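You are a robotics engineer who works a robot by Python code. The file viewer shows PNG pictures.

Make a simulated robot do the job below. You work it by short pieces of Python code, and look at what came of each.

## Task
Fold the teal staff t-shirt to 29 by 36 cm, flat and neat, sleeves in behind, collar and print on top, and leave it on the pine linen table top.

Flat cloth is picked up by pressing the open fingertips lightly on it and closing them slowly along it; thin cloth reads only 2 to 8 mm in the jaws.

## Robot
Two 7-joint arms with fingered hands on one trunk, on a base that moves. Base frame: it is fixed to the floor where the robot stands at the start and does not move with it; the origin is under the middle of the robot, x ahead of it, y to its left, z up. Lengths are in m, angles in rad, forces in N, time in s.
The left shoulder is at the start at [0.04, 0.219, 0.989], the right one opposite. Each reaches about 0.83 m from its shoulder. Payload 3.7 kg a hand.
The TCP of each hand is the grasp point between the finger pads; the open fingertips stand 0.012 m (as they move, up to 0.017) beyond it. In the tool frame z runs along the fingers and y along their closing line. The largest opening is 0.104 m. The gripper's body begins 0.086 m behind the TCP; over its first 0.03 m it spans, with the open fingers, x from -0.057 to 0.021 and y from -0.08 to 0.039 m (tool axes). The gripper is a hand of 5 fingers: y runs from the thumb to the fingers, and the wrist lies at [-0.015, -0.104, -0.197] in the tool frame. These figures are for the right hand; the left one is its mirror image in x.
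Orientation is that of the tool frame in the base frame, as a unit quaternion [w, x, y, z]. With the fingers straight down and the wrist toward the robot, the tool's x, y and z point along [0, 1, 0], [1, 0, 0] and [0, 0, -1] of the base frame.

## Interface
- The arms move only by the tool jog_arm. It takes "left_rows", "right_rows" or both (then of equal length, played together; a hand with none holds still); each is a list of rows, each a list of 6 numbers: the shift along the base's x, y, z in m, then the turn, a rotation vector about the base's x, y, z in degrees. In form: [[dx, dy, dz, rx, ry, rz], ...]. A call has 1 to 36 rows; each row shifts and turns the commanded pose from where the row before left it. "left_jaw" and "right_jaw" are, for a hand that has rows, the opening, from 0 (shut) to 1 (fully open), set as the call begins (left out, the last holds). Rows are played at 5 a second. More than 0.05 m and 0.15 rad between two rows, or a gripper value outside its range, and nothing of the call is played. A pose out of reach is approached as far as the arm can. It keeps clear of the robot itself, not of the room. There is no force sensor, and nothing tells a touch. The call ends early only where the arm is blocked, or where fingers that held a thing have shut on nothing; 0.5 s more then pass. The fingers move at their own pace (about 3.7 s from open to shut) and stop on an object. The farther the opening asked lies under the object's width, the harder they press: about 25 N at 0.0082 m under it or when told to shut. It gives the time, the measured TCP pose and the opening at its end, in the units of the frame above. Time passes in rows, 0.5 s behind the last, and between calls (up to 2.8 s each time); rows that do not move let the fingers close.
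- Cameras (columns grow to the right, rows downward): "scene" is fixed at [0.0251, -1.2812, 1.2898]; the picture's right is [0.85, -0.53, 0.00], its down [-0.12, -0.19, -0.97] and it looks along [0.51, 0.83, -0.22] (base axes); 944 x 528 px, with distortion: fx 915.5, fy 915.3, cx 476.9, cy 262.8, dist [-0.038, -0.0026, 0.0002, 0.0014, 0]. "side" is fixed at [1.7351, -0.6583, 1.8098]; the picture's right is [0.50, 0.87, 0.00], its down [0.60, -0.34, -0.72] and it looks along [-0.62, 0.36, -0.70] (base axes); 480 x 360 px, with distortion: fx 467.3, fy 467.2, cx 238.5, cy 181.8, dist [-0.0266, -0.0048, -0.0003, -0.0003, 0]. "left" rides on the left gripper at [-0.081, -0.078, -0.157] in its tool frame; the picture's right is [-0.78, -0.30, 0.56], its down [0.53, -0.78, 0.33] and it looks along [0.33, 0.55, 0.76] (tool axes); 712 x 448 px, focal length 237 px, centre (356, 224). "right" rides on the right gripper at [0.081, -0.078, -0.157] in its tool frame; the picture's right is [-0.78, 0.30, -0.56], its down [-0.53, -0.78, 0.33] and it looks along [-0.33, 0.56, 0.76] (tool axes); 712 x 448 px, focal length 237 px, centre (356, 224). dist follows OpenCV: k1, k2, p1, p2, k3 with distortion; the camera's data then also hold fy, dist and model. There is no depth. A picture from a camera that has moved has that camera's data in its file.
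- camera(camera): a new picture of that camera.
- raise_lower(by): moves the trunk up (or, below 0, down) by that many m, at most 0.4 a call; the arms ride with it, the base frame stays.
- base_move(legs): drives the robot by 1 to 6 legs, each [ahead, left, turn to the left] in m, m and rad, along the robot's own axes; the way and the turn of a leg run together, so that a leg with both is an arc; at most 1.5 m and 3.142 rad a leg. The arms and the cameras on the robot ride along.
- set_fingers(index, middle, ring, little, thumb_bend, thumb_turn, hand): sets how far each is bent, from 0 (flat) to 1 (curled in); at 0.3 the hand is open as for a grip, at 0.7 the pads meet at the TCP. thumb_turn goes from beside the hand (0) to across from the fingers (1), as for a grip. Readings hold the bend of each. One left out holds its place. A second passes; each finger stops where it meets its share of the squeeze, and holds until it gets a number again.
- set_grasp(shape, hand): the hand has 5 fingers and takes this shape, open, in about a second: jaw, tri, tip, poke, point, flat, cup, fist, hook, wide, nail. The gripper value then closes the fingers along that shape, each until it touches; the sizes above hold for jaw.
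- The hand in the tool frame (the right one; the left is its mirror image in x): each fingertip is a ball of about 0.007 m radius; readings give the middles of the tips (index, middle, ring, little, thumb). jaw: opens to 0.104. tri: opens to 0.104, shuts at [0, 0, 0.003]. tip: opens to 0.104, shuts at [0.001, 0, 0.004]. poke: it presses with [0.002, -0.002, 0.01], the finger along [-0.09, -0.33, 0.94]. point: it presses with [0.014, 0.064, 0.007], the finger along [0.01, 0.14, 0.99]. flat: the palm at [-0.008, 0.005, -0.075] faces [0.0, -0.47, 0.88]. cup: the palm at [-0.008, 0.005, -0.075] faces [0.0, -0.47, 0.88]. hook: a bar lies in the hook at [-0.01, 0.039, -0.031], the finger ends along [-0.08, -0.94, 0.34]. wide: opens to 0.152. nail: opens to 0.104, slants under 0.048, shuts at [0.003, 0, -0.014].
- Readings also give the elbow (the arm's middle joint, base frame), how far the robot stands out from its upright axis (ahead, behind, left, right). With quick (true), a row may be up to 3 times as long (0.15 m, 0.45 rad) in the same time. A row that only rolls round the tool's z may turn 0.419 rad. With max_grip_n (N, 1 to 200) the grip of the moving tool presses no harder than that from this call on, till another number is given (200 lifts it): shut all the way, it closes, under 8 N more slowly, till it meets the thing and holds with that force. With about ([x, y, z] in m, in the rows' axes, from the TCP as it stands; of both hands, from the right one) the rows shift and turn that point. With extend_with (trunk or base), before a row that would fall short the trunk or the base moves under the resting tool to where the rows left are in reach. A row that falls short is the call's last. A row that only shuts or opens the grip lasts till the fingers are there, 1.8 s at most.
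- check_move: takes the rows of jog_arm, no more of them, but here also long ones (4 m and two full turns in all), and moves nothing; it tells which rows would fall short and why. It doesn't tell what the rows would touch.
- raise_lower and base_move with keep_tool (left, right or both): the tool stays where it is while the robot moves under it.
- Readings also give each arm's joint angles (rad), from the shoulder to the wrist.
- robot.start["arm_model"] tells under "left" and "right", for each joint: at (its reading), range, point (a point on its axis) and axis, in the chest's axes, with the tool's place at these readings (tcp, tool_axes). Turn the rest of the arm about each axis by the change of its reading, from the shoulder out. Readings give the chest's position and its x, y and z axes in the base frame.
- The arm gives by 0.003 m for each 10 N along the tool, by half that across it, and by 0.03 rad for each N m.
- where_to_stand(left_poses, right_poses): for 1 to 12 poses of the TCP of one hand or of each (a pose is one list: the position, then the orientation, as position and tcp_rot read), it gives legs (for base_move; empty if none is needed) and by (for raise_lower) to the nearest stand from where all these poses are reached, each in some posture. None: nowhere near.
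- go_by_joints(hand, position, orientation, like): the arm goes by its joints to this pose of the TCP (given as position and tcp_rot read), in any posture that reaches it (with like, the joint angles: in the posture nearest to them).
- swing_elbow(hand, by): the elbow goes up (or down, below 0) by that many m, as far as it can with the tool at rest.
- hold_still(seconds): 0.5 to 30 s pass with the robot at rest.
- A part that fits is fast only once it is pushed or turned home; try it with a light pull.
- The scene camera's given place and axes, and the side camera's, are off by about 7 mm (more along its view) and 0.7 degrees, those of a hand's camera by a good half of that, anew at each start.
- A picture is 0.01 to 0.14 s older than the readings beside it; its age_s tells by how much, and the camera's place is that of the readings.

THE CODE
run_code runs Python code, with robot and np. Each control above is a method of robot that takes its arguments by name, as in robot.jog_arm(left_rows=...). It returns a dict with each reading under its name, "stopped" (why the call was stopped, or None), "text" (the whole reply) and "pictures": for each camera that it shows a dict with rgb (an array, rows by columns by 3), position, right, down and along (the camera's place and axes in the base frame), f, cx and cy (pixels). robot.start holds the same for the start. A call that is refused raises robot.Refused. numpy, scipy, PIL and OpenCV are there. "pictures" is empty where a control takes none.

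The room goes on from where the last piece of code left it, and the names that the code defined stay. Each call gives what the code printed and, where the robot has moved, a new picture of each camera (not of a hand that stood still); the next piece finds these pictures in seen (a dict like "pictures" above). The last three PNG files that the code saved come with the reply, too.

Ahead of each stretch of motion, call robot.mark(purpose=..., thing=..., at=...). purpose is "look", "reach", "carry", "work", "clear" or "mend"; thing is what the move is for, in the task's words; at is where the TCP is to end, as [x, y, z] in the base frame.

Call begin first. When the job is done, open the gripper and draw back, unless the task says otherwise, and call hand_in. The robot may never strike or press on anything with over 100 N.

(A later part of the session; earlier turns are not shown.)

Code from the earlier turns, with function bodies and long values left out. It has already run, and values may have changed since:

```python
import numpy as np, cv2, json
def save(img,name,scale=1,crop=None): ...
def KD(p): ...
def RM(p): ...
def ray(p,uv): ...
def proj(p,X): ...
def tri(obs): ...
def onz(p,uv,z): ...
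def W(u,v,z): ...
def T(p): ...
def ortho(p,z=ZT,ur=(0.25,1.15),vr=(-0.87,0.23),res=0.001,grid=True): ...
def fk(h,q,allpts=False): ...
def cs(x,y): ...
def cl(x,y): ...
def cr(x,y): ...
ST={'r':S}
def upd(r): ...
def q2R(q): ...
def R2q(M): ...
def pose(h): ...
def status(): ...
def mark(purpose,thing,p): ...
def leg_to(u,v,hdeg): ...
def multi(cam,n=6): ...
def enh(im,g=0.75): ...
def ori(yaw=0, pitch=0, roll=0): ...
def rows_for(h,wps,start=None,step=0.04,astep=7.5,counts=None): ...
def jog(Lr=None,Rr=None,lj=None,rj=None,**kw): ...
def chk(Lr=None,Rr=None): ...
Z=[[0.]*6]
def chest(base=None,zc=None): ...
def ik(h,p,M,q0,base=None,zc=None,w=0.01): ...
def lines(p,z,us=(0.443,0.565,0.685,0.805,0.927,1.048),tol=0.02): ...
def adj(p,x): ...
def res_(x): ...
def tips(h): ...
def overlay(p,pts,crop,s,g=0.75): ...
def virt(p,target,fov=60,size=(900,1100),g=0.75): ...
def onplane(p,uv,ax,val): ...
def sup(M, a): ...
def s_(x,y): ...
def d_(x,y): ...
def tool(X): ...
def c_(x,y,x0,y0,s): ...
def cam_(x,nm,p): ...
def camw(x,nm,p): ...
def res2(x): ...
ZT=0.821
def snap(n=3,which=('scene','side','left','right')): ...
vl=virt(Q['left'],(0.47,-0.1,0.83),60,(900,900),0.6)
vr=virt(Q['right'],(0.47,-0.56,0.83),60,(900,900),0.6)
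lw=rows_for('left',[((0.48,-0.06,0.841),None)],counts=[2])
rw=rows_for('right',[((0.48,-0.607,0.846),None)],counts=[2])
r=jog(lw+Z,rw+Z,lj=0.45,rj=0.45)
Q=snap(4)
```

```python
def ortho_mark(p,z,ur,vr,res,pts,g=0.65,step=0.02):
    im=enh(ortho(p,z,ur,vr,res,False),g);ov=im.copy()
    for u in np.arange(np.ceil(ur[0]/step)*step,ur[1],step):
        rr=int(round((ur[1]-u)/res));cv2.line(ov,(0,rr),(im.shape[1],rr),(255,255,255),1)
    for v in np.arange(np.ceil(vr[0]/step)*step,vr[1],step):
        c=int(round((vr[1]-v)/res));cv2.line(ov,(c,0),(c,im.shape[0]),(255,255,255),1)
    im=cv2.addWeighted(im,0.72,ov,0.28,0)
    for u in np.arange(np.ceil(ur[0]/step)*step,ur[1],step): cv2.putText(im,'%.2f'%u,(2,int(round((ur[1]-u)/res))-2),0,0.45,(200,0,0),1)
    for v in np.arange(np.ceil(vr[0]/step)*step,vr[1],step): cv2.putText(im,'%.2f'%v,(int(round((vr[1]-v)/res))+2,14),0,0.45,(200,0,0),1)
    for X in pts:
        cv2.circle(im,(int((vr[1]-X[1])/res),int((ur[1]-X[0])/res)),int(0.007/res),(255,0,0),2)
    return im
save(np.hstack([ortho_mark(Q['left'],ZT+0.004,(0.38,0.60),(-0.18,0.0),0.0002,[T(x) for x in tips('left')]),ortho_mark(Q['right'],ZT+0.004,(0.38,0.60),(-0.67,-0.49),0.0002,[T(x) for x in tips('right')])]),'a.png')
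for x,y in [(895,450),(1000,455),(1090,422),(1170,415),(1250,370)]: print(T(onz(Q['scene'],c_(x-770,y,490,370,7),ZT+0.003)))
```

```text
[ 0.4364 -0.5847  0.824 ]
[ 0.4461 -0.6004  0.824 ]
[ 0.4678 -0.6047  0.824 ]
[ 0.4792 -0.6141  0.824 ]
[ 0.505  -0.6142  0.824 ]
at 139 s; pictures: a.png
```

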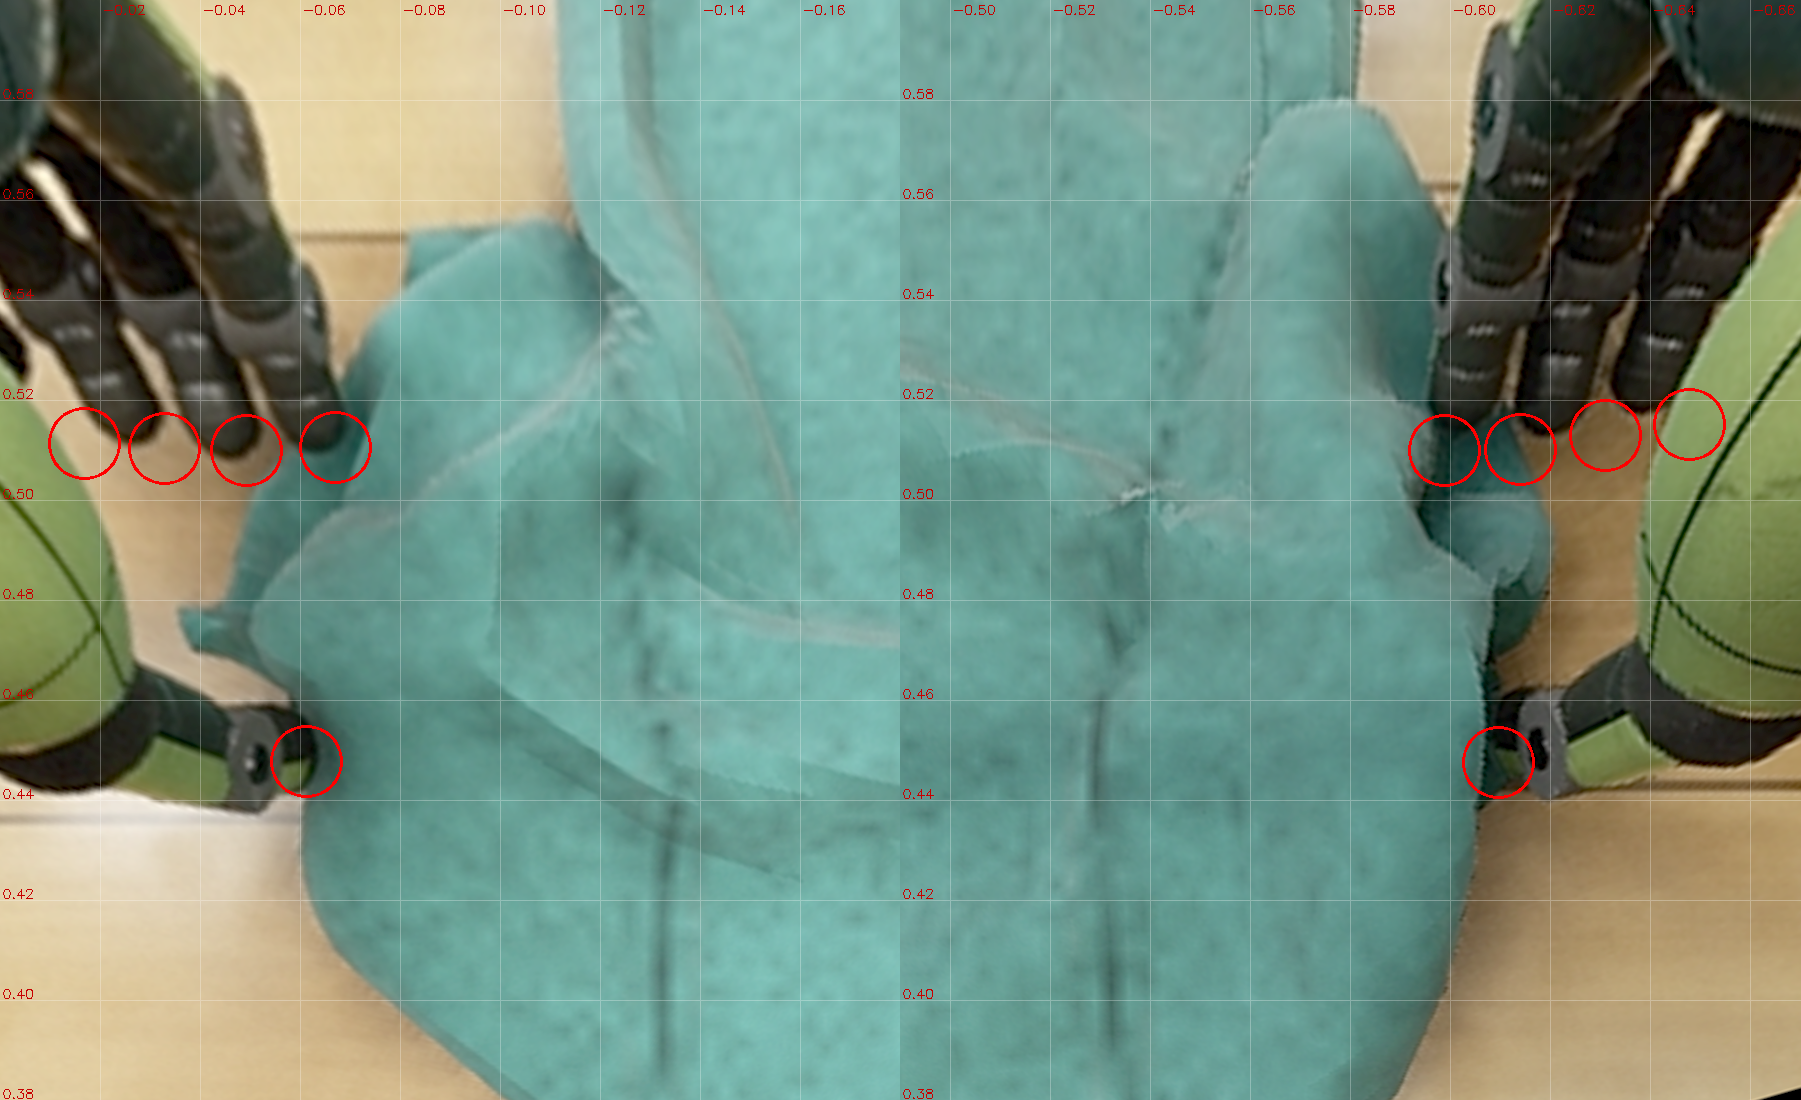

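```python
CMD={}
def cpose(h):
    p,M=pose(h)
    if h in CMD and np.linalg.norm(CMD[h][0]-p)<0.015: return CMD[h]
    return p,M
def go(Lw=None,Rw=None,counts=None,lj=None,rj=None,pre=0,post=0,check=True,cl=None,cr=None,**kw):
    lw=rw=None
    if Lw is not None: lw=Z*pre+rows_for('left',Lw,start=cpose('left'),counts=cl or counts)+Z*post
    if Rw is not None: rw=Z*pre+rows_for('right',Rw,start=cpose('right'),counts=cr or counts)+Z*post
    if check and not chk(lw,rw): return None
    new={}
    for h,w in (('left',Lw),('right',Rw)):
        if w is not None:
            M=cpose(h)[1]
            for _,m in w:
                if m is not None: M=m
            new[h]=(np.array(w[-1][0],float),M)
    r=jog(lw,rw,lj=lj,rj=rj,**kw)
    if r.get('stopped'): CMD.clear()
    else: CMD.update(new)
    status();return r
mark('work','sleeves of the t-shirt',(0.475,-0.655,0.839))
ML,MR=ori(0,-8,-3),ori(5,-8,3)
r=go([((0.473,-0.066,0.845),ML),((0.473,-0.066,0.8345),None)],[((0.474,-0.603,0.85),MR),((0.474,-0.603,0.8395),None)],counts=[2,1])
if r:
    print(r['left_fingertips'],r['right_fingertips'])
    r=go([((0.47,-0.016,0.8345),None)],[((0.471,-0.653,0.8395),None)],counts=[4])
    Q=snap(3)
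    save(np.hstack([ortho_mark(Q['left'],ZT+0.004,(0.36,0.62),(-0.18,0.06),0.00027,[T(x) for x in tips('left')]),ortho_mark(Q['right'],ZT+0.004,(0.36,0.62),(-0.73,-0.49),0.00027,[T(x) for x in tips('right')])]),'a.png')
```

```text
3 rows: every row is in reach
left [ 0.474 -0.065  0.836] z [-0.13 -0.05 -0.99] y [ 0.99  0.   -0.13] w 0.0466 q [1.29, 0.967, -1.758, 1.716, 0.883, -0.838, 1.07] elb [0.19 0.14 1.16]
right [ 0.474 -0.603  0.842] z [-0.14  0.04 -0.99] y [ 0.99  0.08 -0.14] w 0.0472 q [0.48, 0.768, -0.552, 1.716, -2.426, 1.25, -2.684] elb [ 0.14 -0.76  1.02]
t 140.0 base [-0.0308 -0.3325] 0.5 chest [-0.0287 -0.3313  1.2174] [-0.455, 0.016]
[[-0.0063, 0.0297, 0.0041], [0.0114, 0.0296, 0.0043], [0.0282, 0.0312, -0.0004], [0.0431, 0.0321, -0.0121], [0.0, -0.0315, 0.0036]] [[0.0051, 0.0307, 0.0045], [-0.01, 0.0297, 0.0041], [-0.0271, 0.0309, 0.0], [-0.0433, 0.0331, -0.0117], [0.0, -0.0323, 0.0033]]
4 rows: every row is in reach
left [ 0.471 -0.016  0.836] z [-0.13 -0.05 -0.99] y [ 0.99 -0.   -0.13] w 0.0472 q [1.309, 1.061, -1.787, 1.676, 0.976, -0.745, 0.925] elb [0.17 0.16 1.17]
right [ 0.472 -0.652  0.842] z [-0.14  0.04 -0.99] y [ 0.99  0.09 -0.14] w 0.0475 q [0.449, 0.866, -0.51, 1.663, -2.311, 1.171, -2.784] elb [ 0.12 -0.78  1.03]
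t 141.5 base [-0.0308 -0.3325] 0.5 chest [-0.0287 -0.3313  1.2178] [-0.455, 0.016]
at 142 s; pictures: scene, right, left, side, a.png
```

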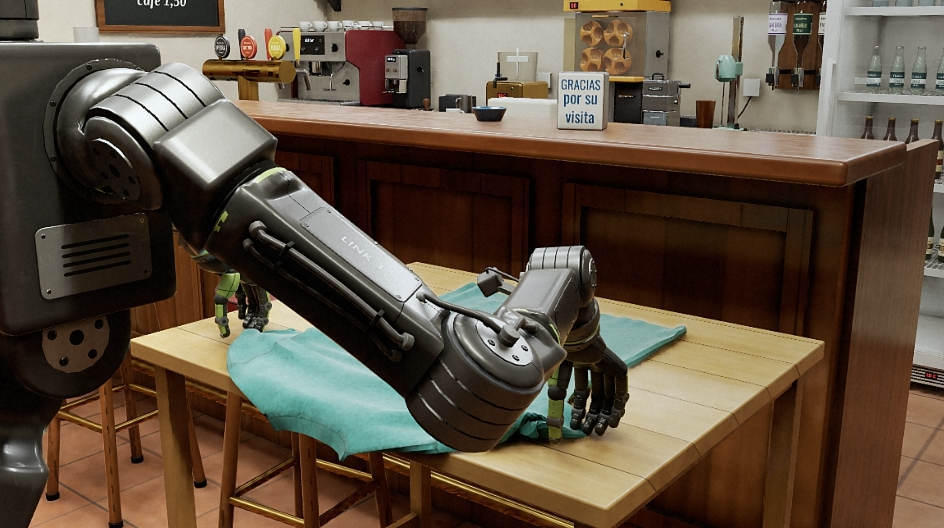

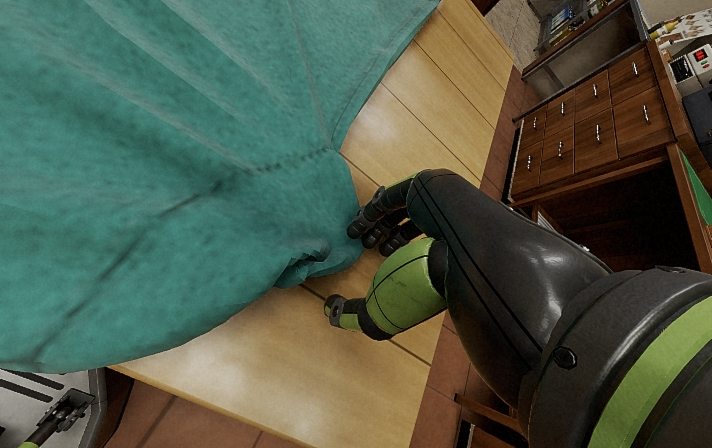

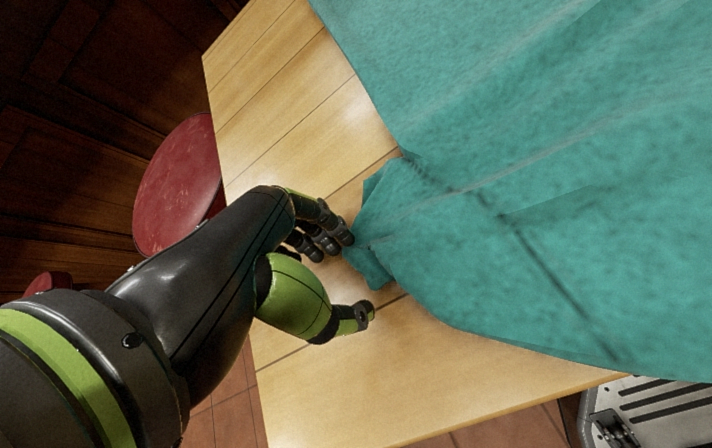

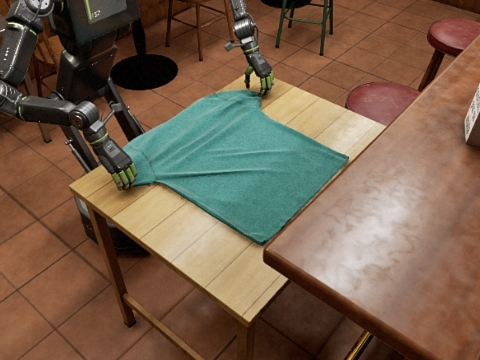

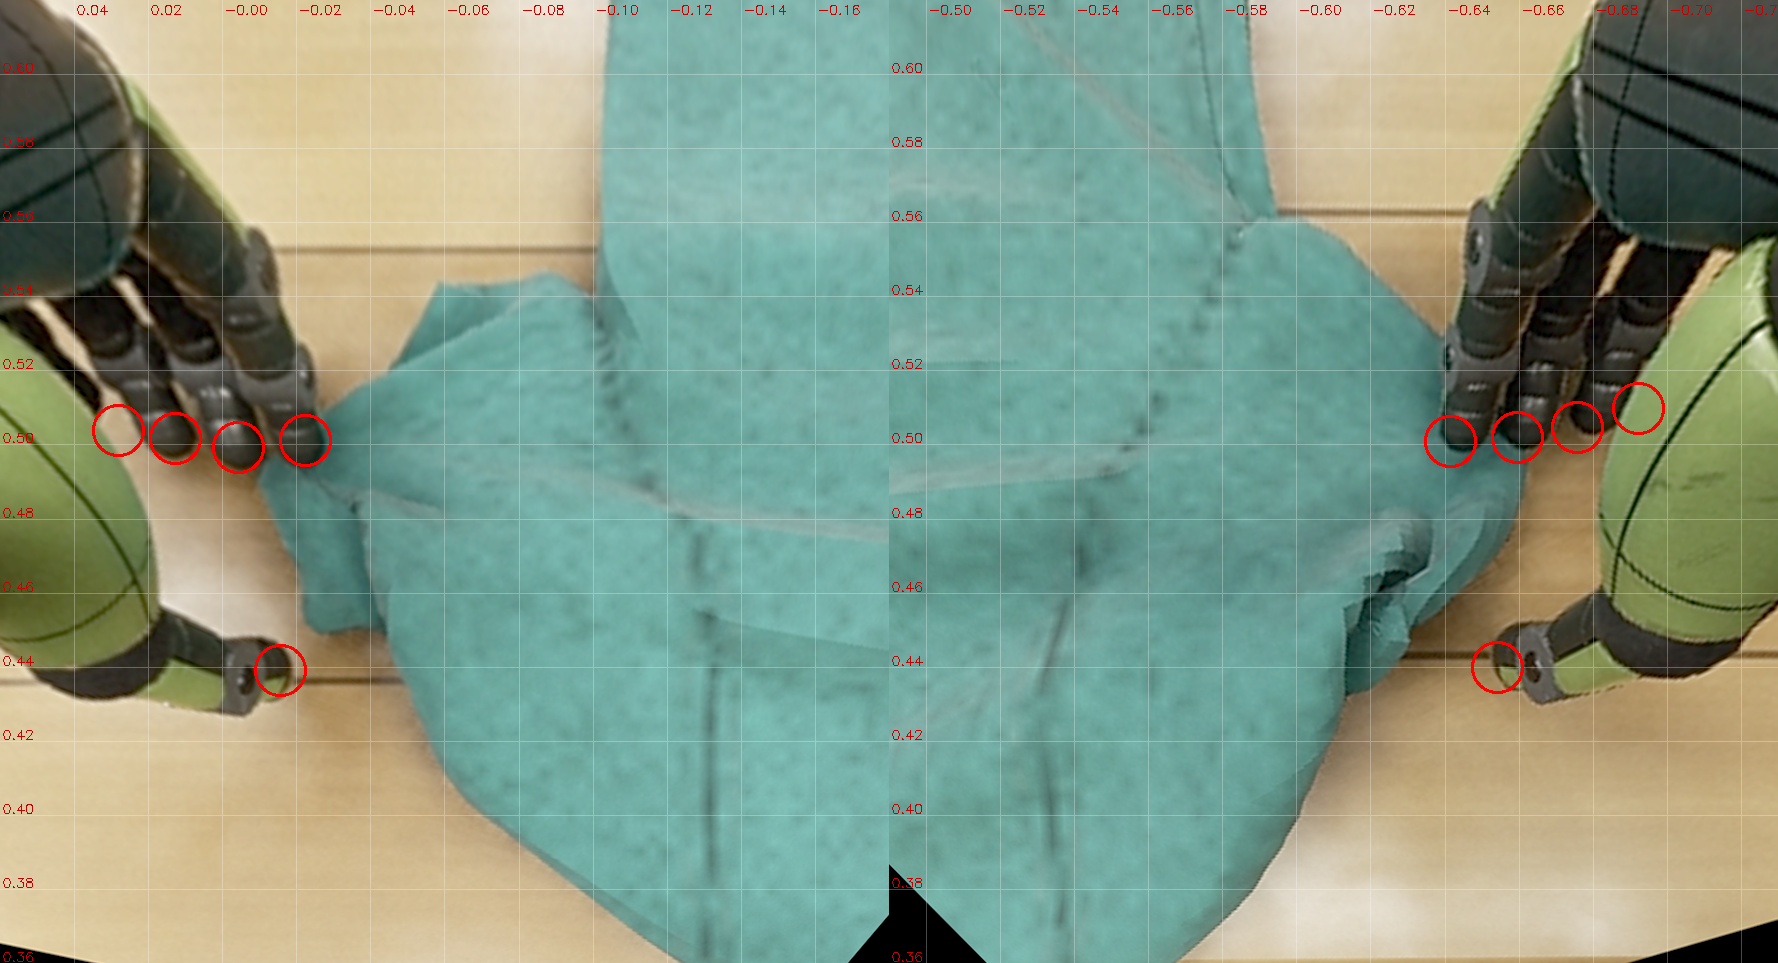

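```python
ML,MR=ori(-15,14,-3),ori(18,14,3)
def tcp_for(h,M,tipxy,zc,i=4):
    t=np.array(ST['r'][h+'_fingertips'][i]);o=M@t
    return np.array([tipxy[0]-o[0],tipxy[1]-o[1],zc+0.007-o[2]])
ZL,ZR=0.8205,0.8255   # told height at which a fingertip's underside presses lightly on thin cloth
l1=tcp_for('left',ML,(0.461,-0.036),ZL);l2=tcp_for('left',ML,(0.432,-0.005),ZL)
r1=tcp_for('right',MR,(0.447,-0.612),ZR);r2=tcp_for('right',MR,(0.432,-0.668),ZR)
print(l1,l2,r1,r2)
up=np.array([0,0,0.009])
pl,pr=cpose('left')[0],cpose('right')[0]
r=go([(pl+up*1.3,ori(-5,3,-3)),(l1+up+[0,0.012,0],ML),(l1+up*0.8,None),(l1,None)],[(pr+up*1.3,ori(10,3,3)),(r1+up+[0,-0.022,0],MR),(r1+up*0.8,None),(r1,None)],counts=[2,2,1,1])
if r:
    Q=snap(3)
    save(np.hstack([ortho_mark(Q['left'],ZT+0.004,(0.36,0.62),(-0.18,0.06),0.00027,[T(x) for x in tips('left')]),ortho_mark(Q['right'],ZT+0.004,(0.36,0.62),(-0.73,-0.49),0.00027,[T(x) for x in tips('right')])]),'a.png')
    save(np.hstack([overlay(Q['scene'],np.zeros((1,3)),(200,290,310,370),7,0.65),overlay(Q['scene'],np.zeros((1,3)),(490,380,620,460),7,0.65)]),'b.png')
```

```text
[ 0.48973154 -0.04350354  0.83860882] [ 0.46073154 -0.01250354  0.83860882] [ 0.47610178 -0.60272586  0.84351166] [ 0.46110178 -0.65872586  0.84351166]
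6 rows: every row is in reach
left [ 0.49  -0.043  0.84 ] z [ 0.22 -0.11 -0.97] y [ 0.94 -0.25  0.24] w 0.0468 q [1.07, 1.134, -1.637, 1.74, 0.36, -0.374, 1.155] elb [0.14 0.17 1.14]
right [ 0.476 -0.602  0.844] z [ 0.21  0.12 -0.97] y [0.92 0.3  0.24] w 0.0466 q [0.3, 0.99, -0.614, 1.813, -2.405, 0.614, -2.775] elb [ 0.08 -0.81  1.05]
t 143.6 base [-0.0308 -0.3325] 0.5 chest [-0.0287 -0.3315  1.217 ] [-0.455, 0.016]
at 144 s; pictures: scene, right, left, side, a.png, b.png
```

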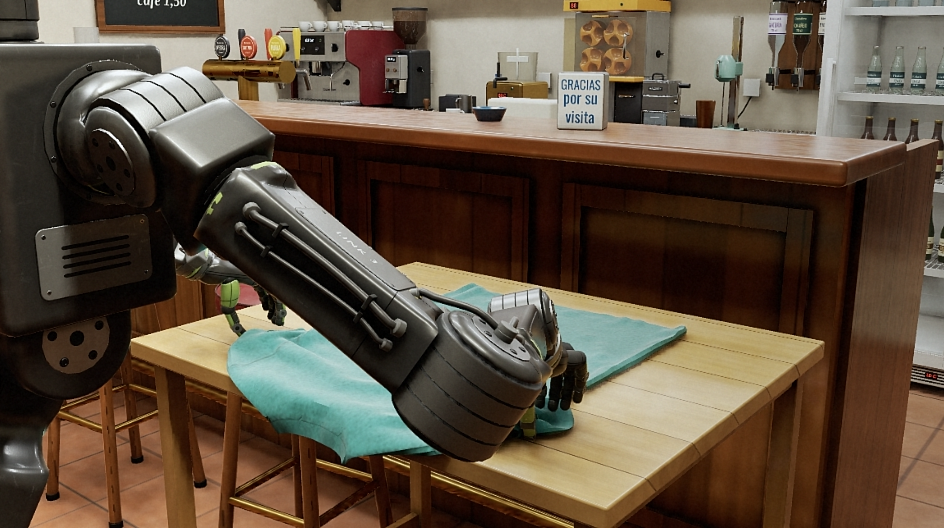

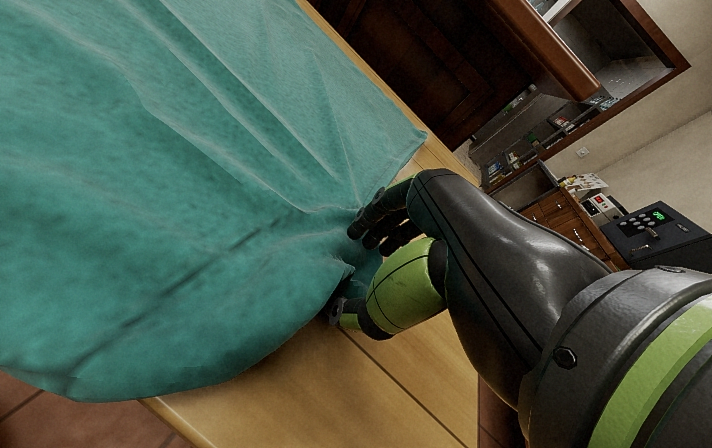

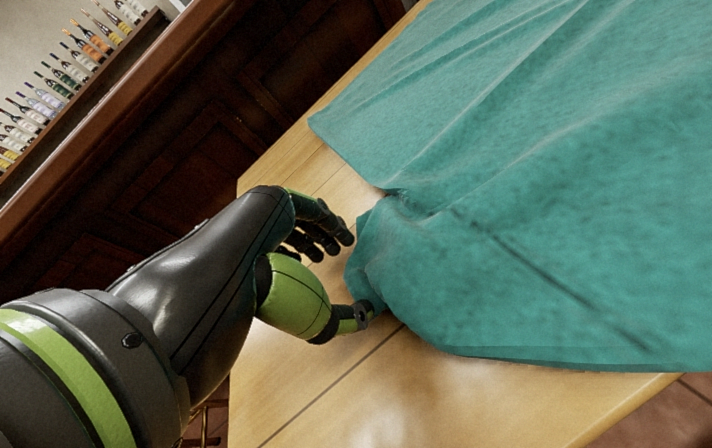

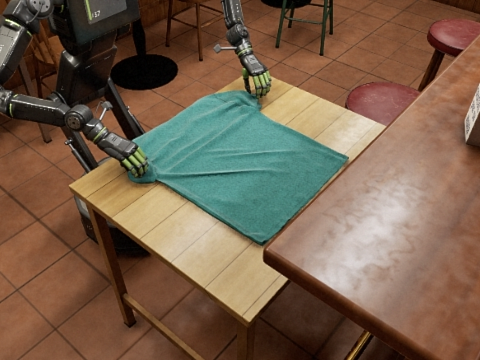

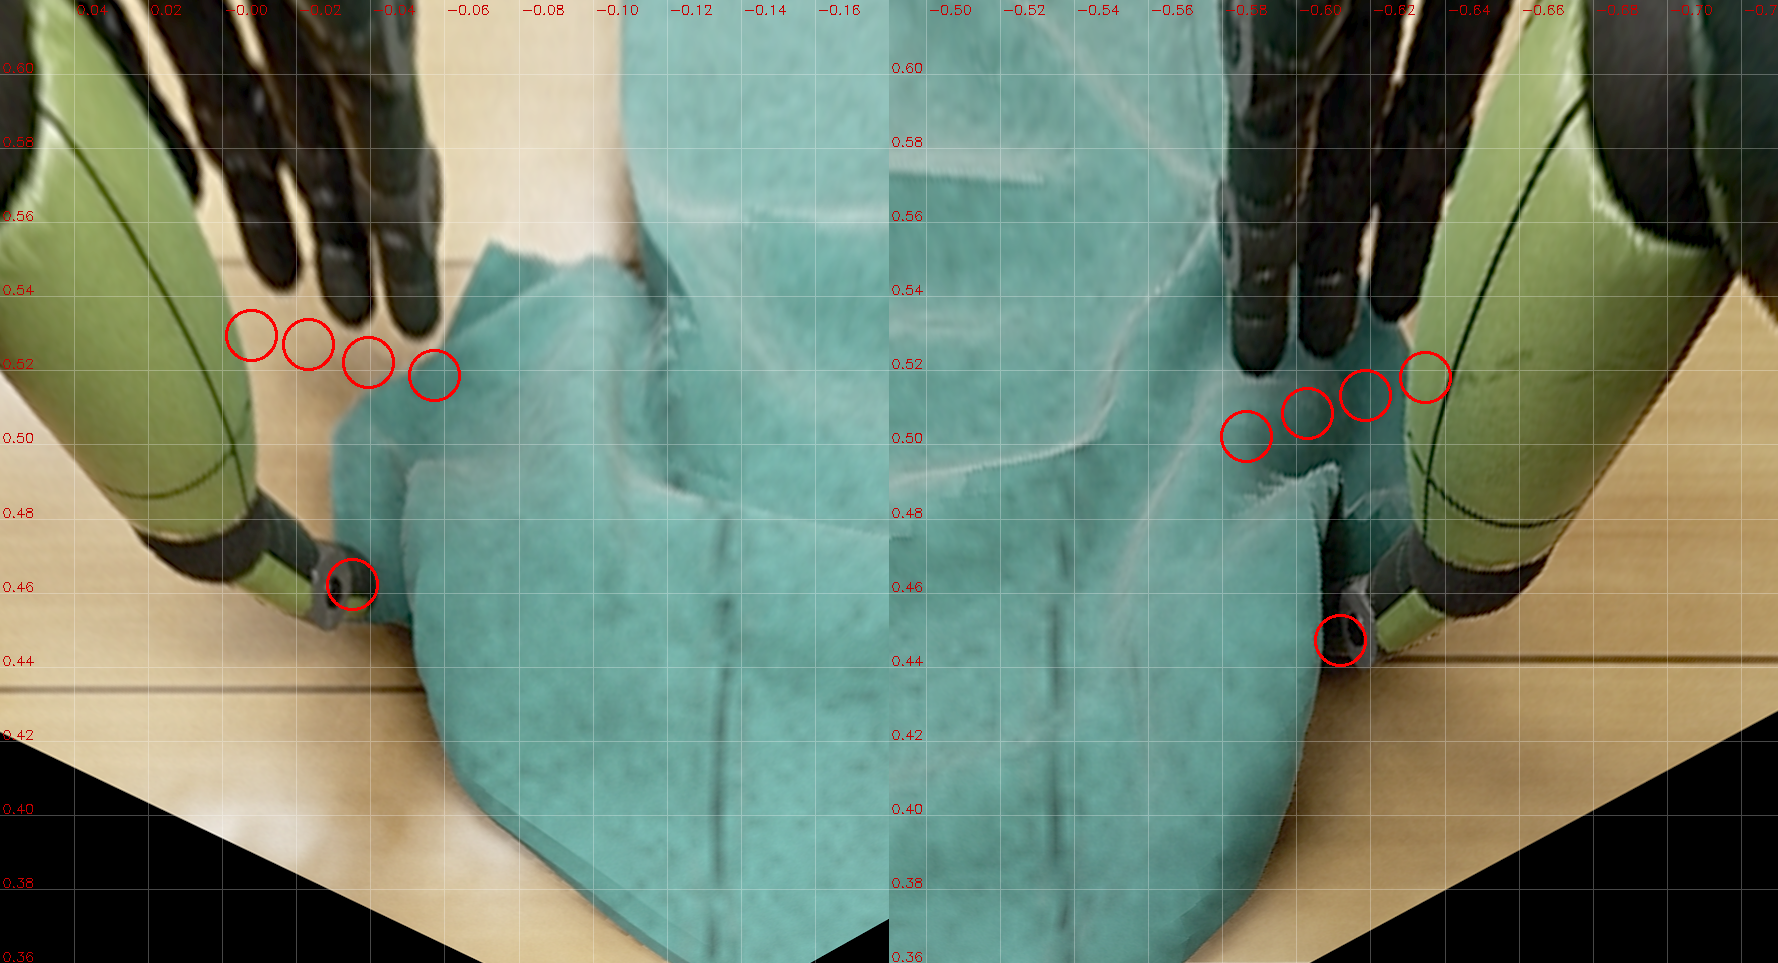

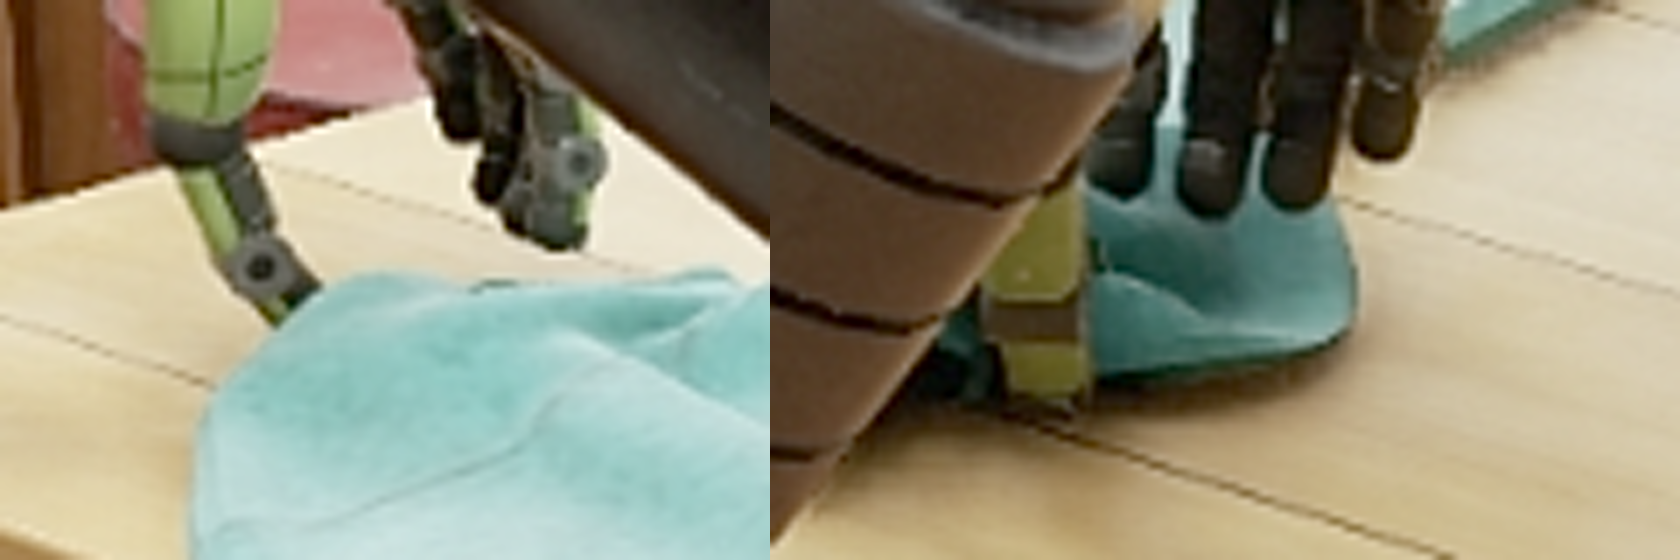

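```python
r1b=tcp_for('right',MR,(0.456,-0.602),ZR-0.0015);r2=tcp_for('right',MR,(0.435,-0.662),ZR-0.0015)
pr=cpose('right')[0]
r=go([(l1,None),(l1,None),(l1-[0,0,0.001],None),(l2-[0,0,0.001],None)],[(pr+up,None),(r1b+up,None),(r1b,None),(r2,None)],counts=[1,1,1,4])
Q=snap(3)
save(np.hstack([ortho_mark(Q['left'],ZT+0.004,(0.34,0.60),(-0.18,0.06),0.00027,[T(x) for x in tips('left')]),ortho_mark(Q['right'],ZT+0.004,(0.34,0.60),(-0.73,-0.49),0.00027,[T(x) for x in tips('right')])]),'a.png')
save(ortho(Q['side'],ZT+0.006),'b.png')
```

```text
7 rows: every row is in reach
left [ 0.46  -0.012  0.839] z [ 0.22 -0.11 -0.97] y [ 0.94 -0.25  0.24] w 0.0464 q [1.019, 1.246, -1.623, 1.791, 0.318, -0.309, 1.169] elb [0.11 0.18 1.16]
right [ 0.464 -0.652  0.844] z [ 0.21  0.13 -0.97] y [0.92 0.3  0.24] w 0.0445 q [0.342, 1.171, -0.744, 1.768, -2.236, 0.428, -2.817] elb [ 0.07 -0.84  1.1 ]
t 145.5 base [-0.0308 -0.3325] 0.5 chest [-0.0296 -0.3313  1.2178] [-0.455, 0.016]
at 146 s; pictures: scene, right, left, side, a.png, b.png
```

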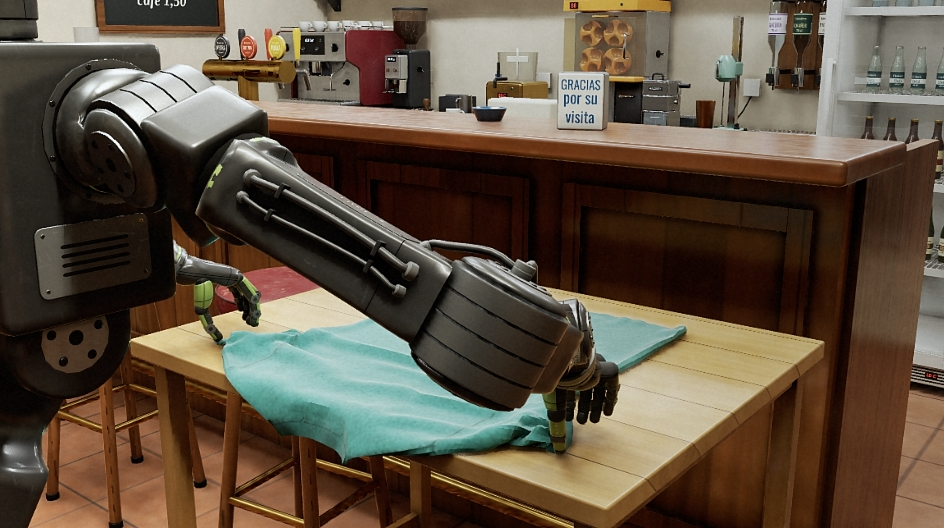

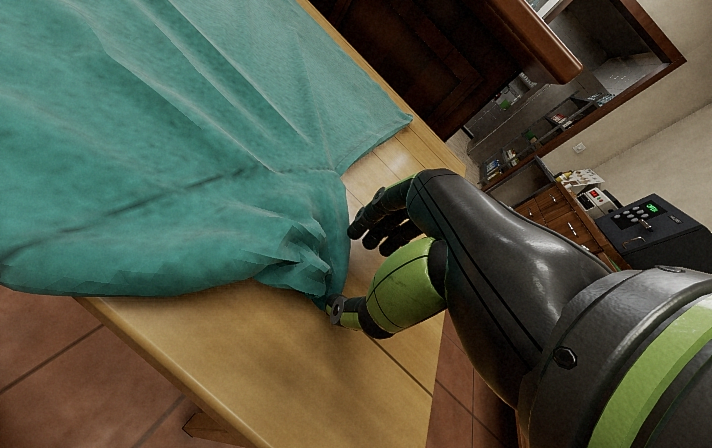

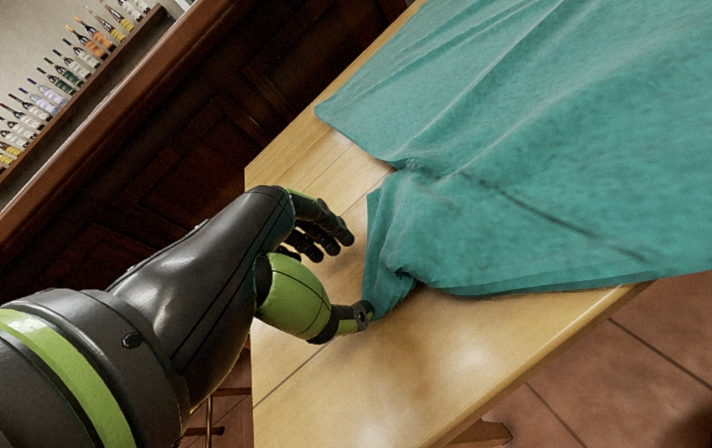

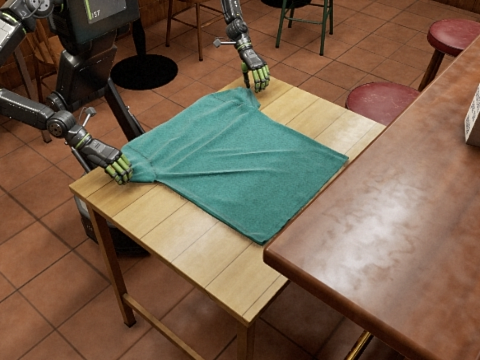

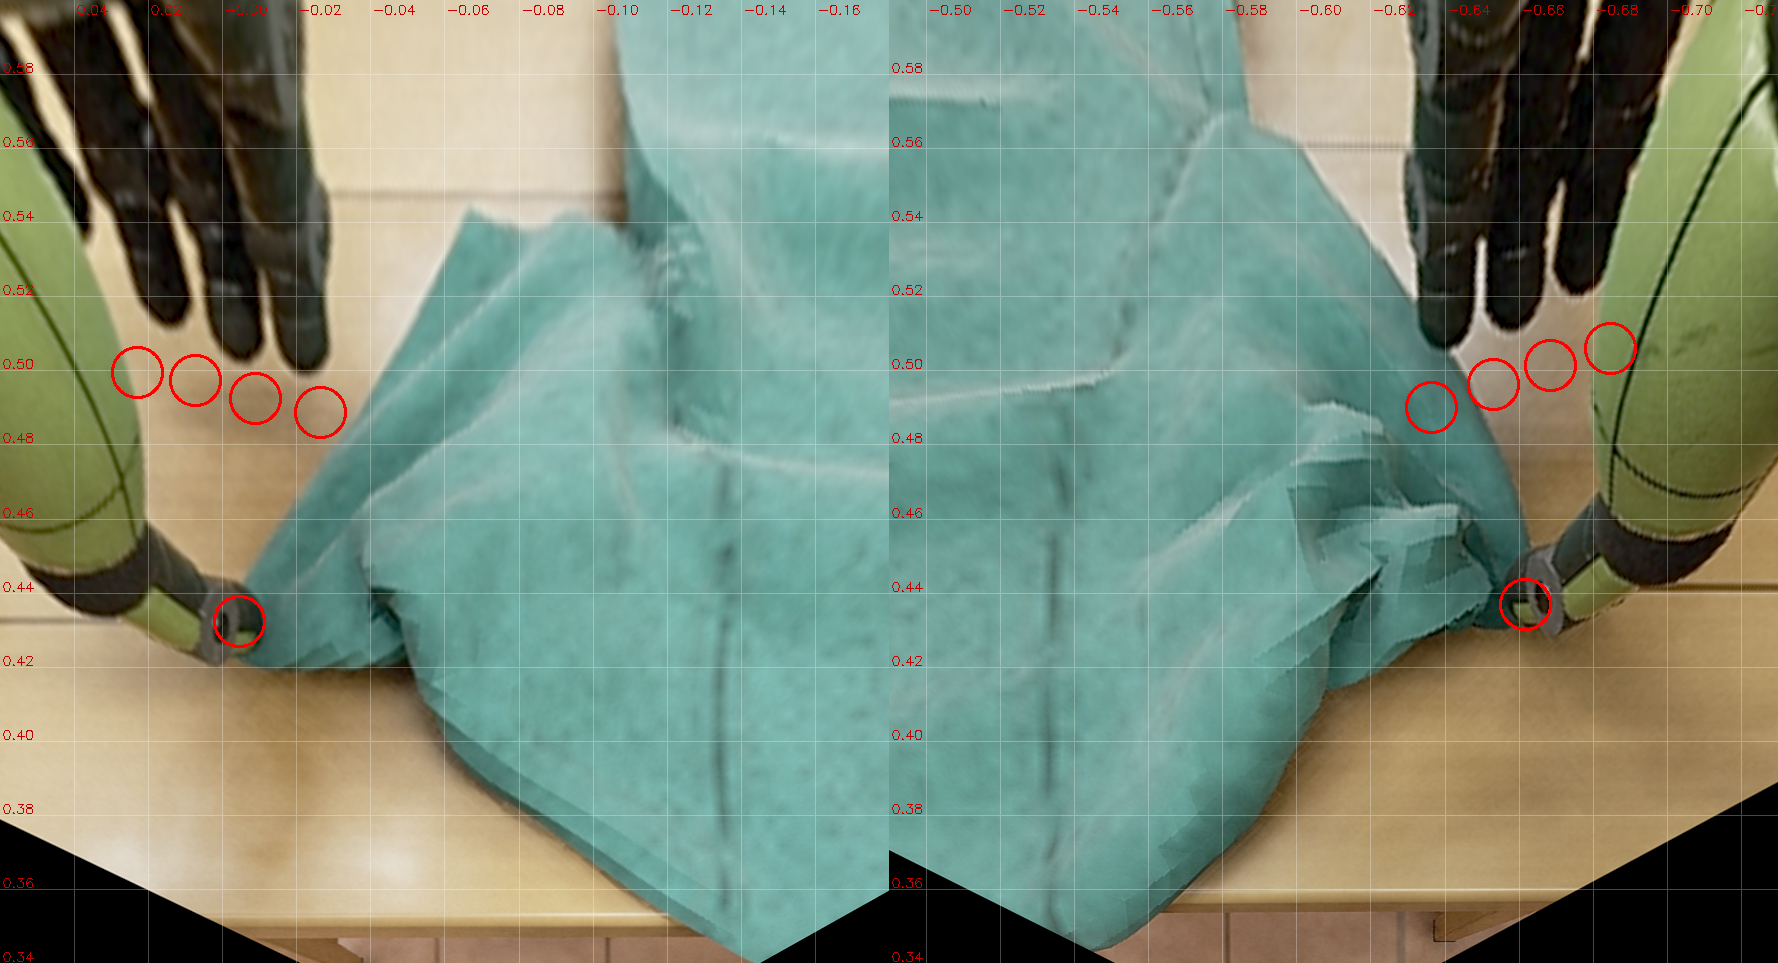

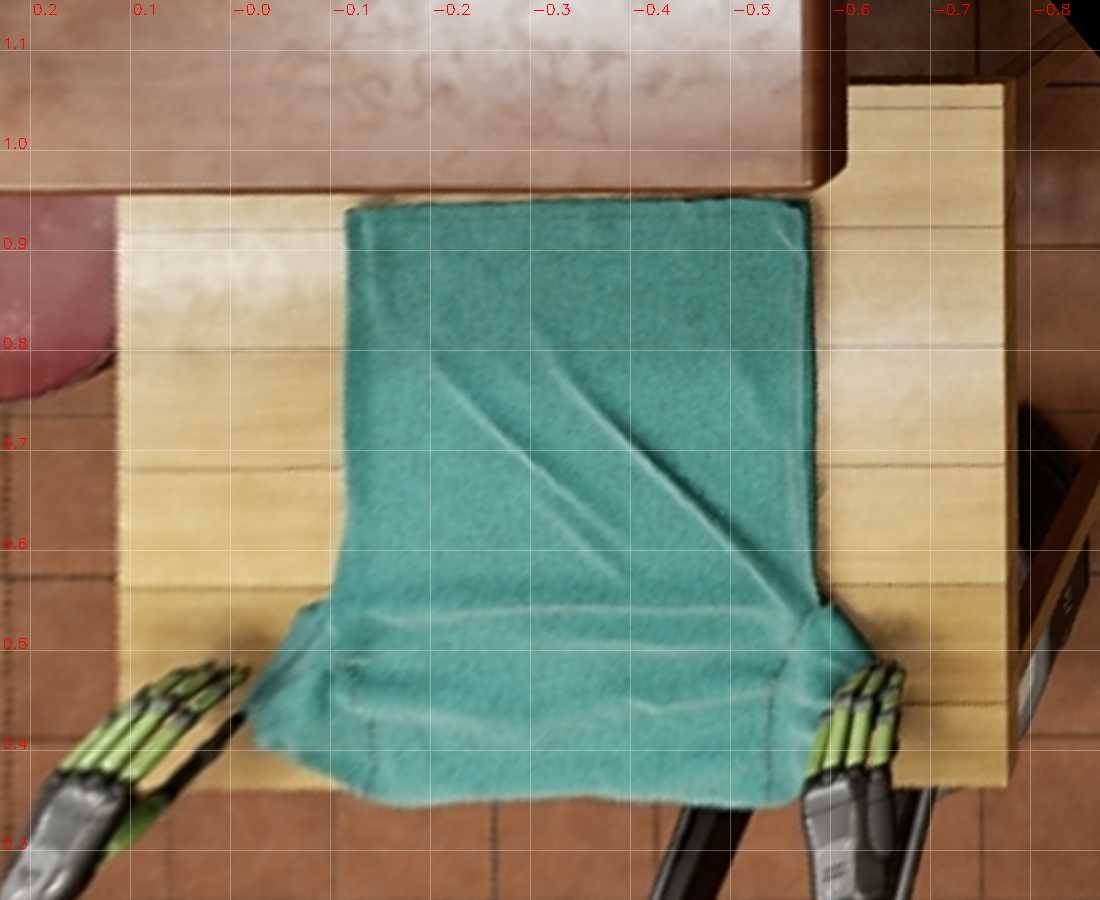

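```python
l3=tcp_for('left',ML,(0.437,0.032),ZL-0.001);r3=tcp_for('right',MR,(0.445,-0.708),ZR-0.0015)
r=go([(l3,None)],[(r3,None)],counts=[3])
Q=snap(3)
save(np.hstack([ortho_mark(Q['left'],ZT+0.004,(0.34,0.60),(-0.18,0.06),0.00027,[T(x) for x in tips('left')]),ortho_mark(Q['right'],ZT+0.004,(0.34,0.60),(-0.75,-0.51),0.00027,[T(x) for x in tips('right')])]),'a.png')
save(ortho(Q['side'],ZT+0.006),'b.png')
```

```text
3 rows: every row is in reach
left [0.465 0.024 0.84 ] z [ 0.22 -0.11 -0.97] y [ 0.94 -0.25  0.24] w 0.0475 q [1.115, 1.278, -1.731, 1.703, 0.431, -0.188, 1.075] elb [0.1  0.19 1.17]
right [ 0.472 -0.7    0.842] z [ 0.21  0.12 -0.97] y [0.92 0.3  0.23] w 0.047 q [0.759, 1.29, -1.271, 1.639, -1.878, 0.222, -3.021] elb [ 0.09 -0.85  1.15]
t 148.1 base [-0.0309 -0.3325] 0.5 chest [-0.0298 -0.3319  1.2178] [-0.455, 0.016]
at 149 s; pictures: scene, right, left, side, a.png, b.png
```

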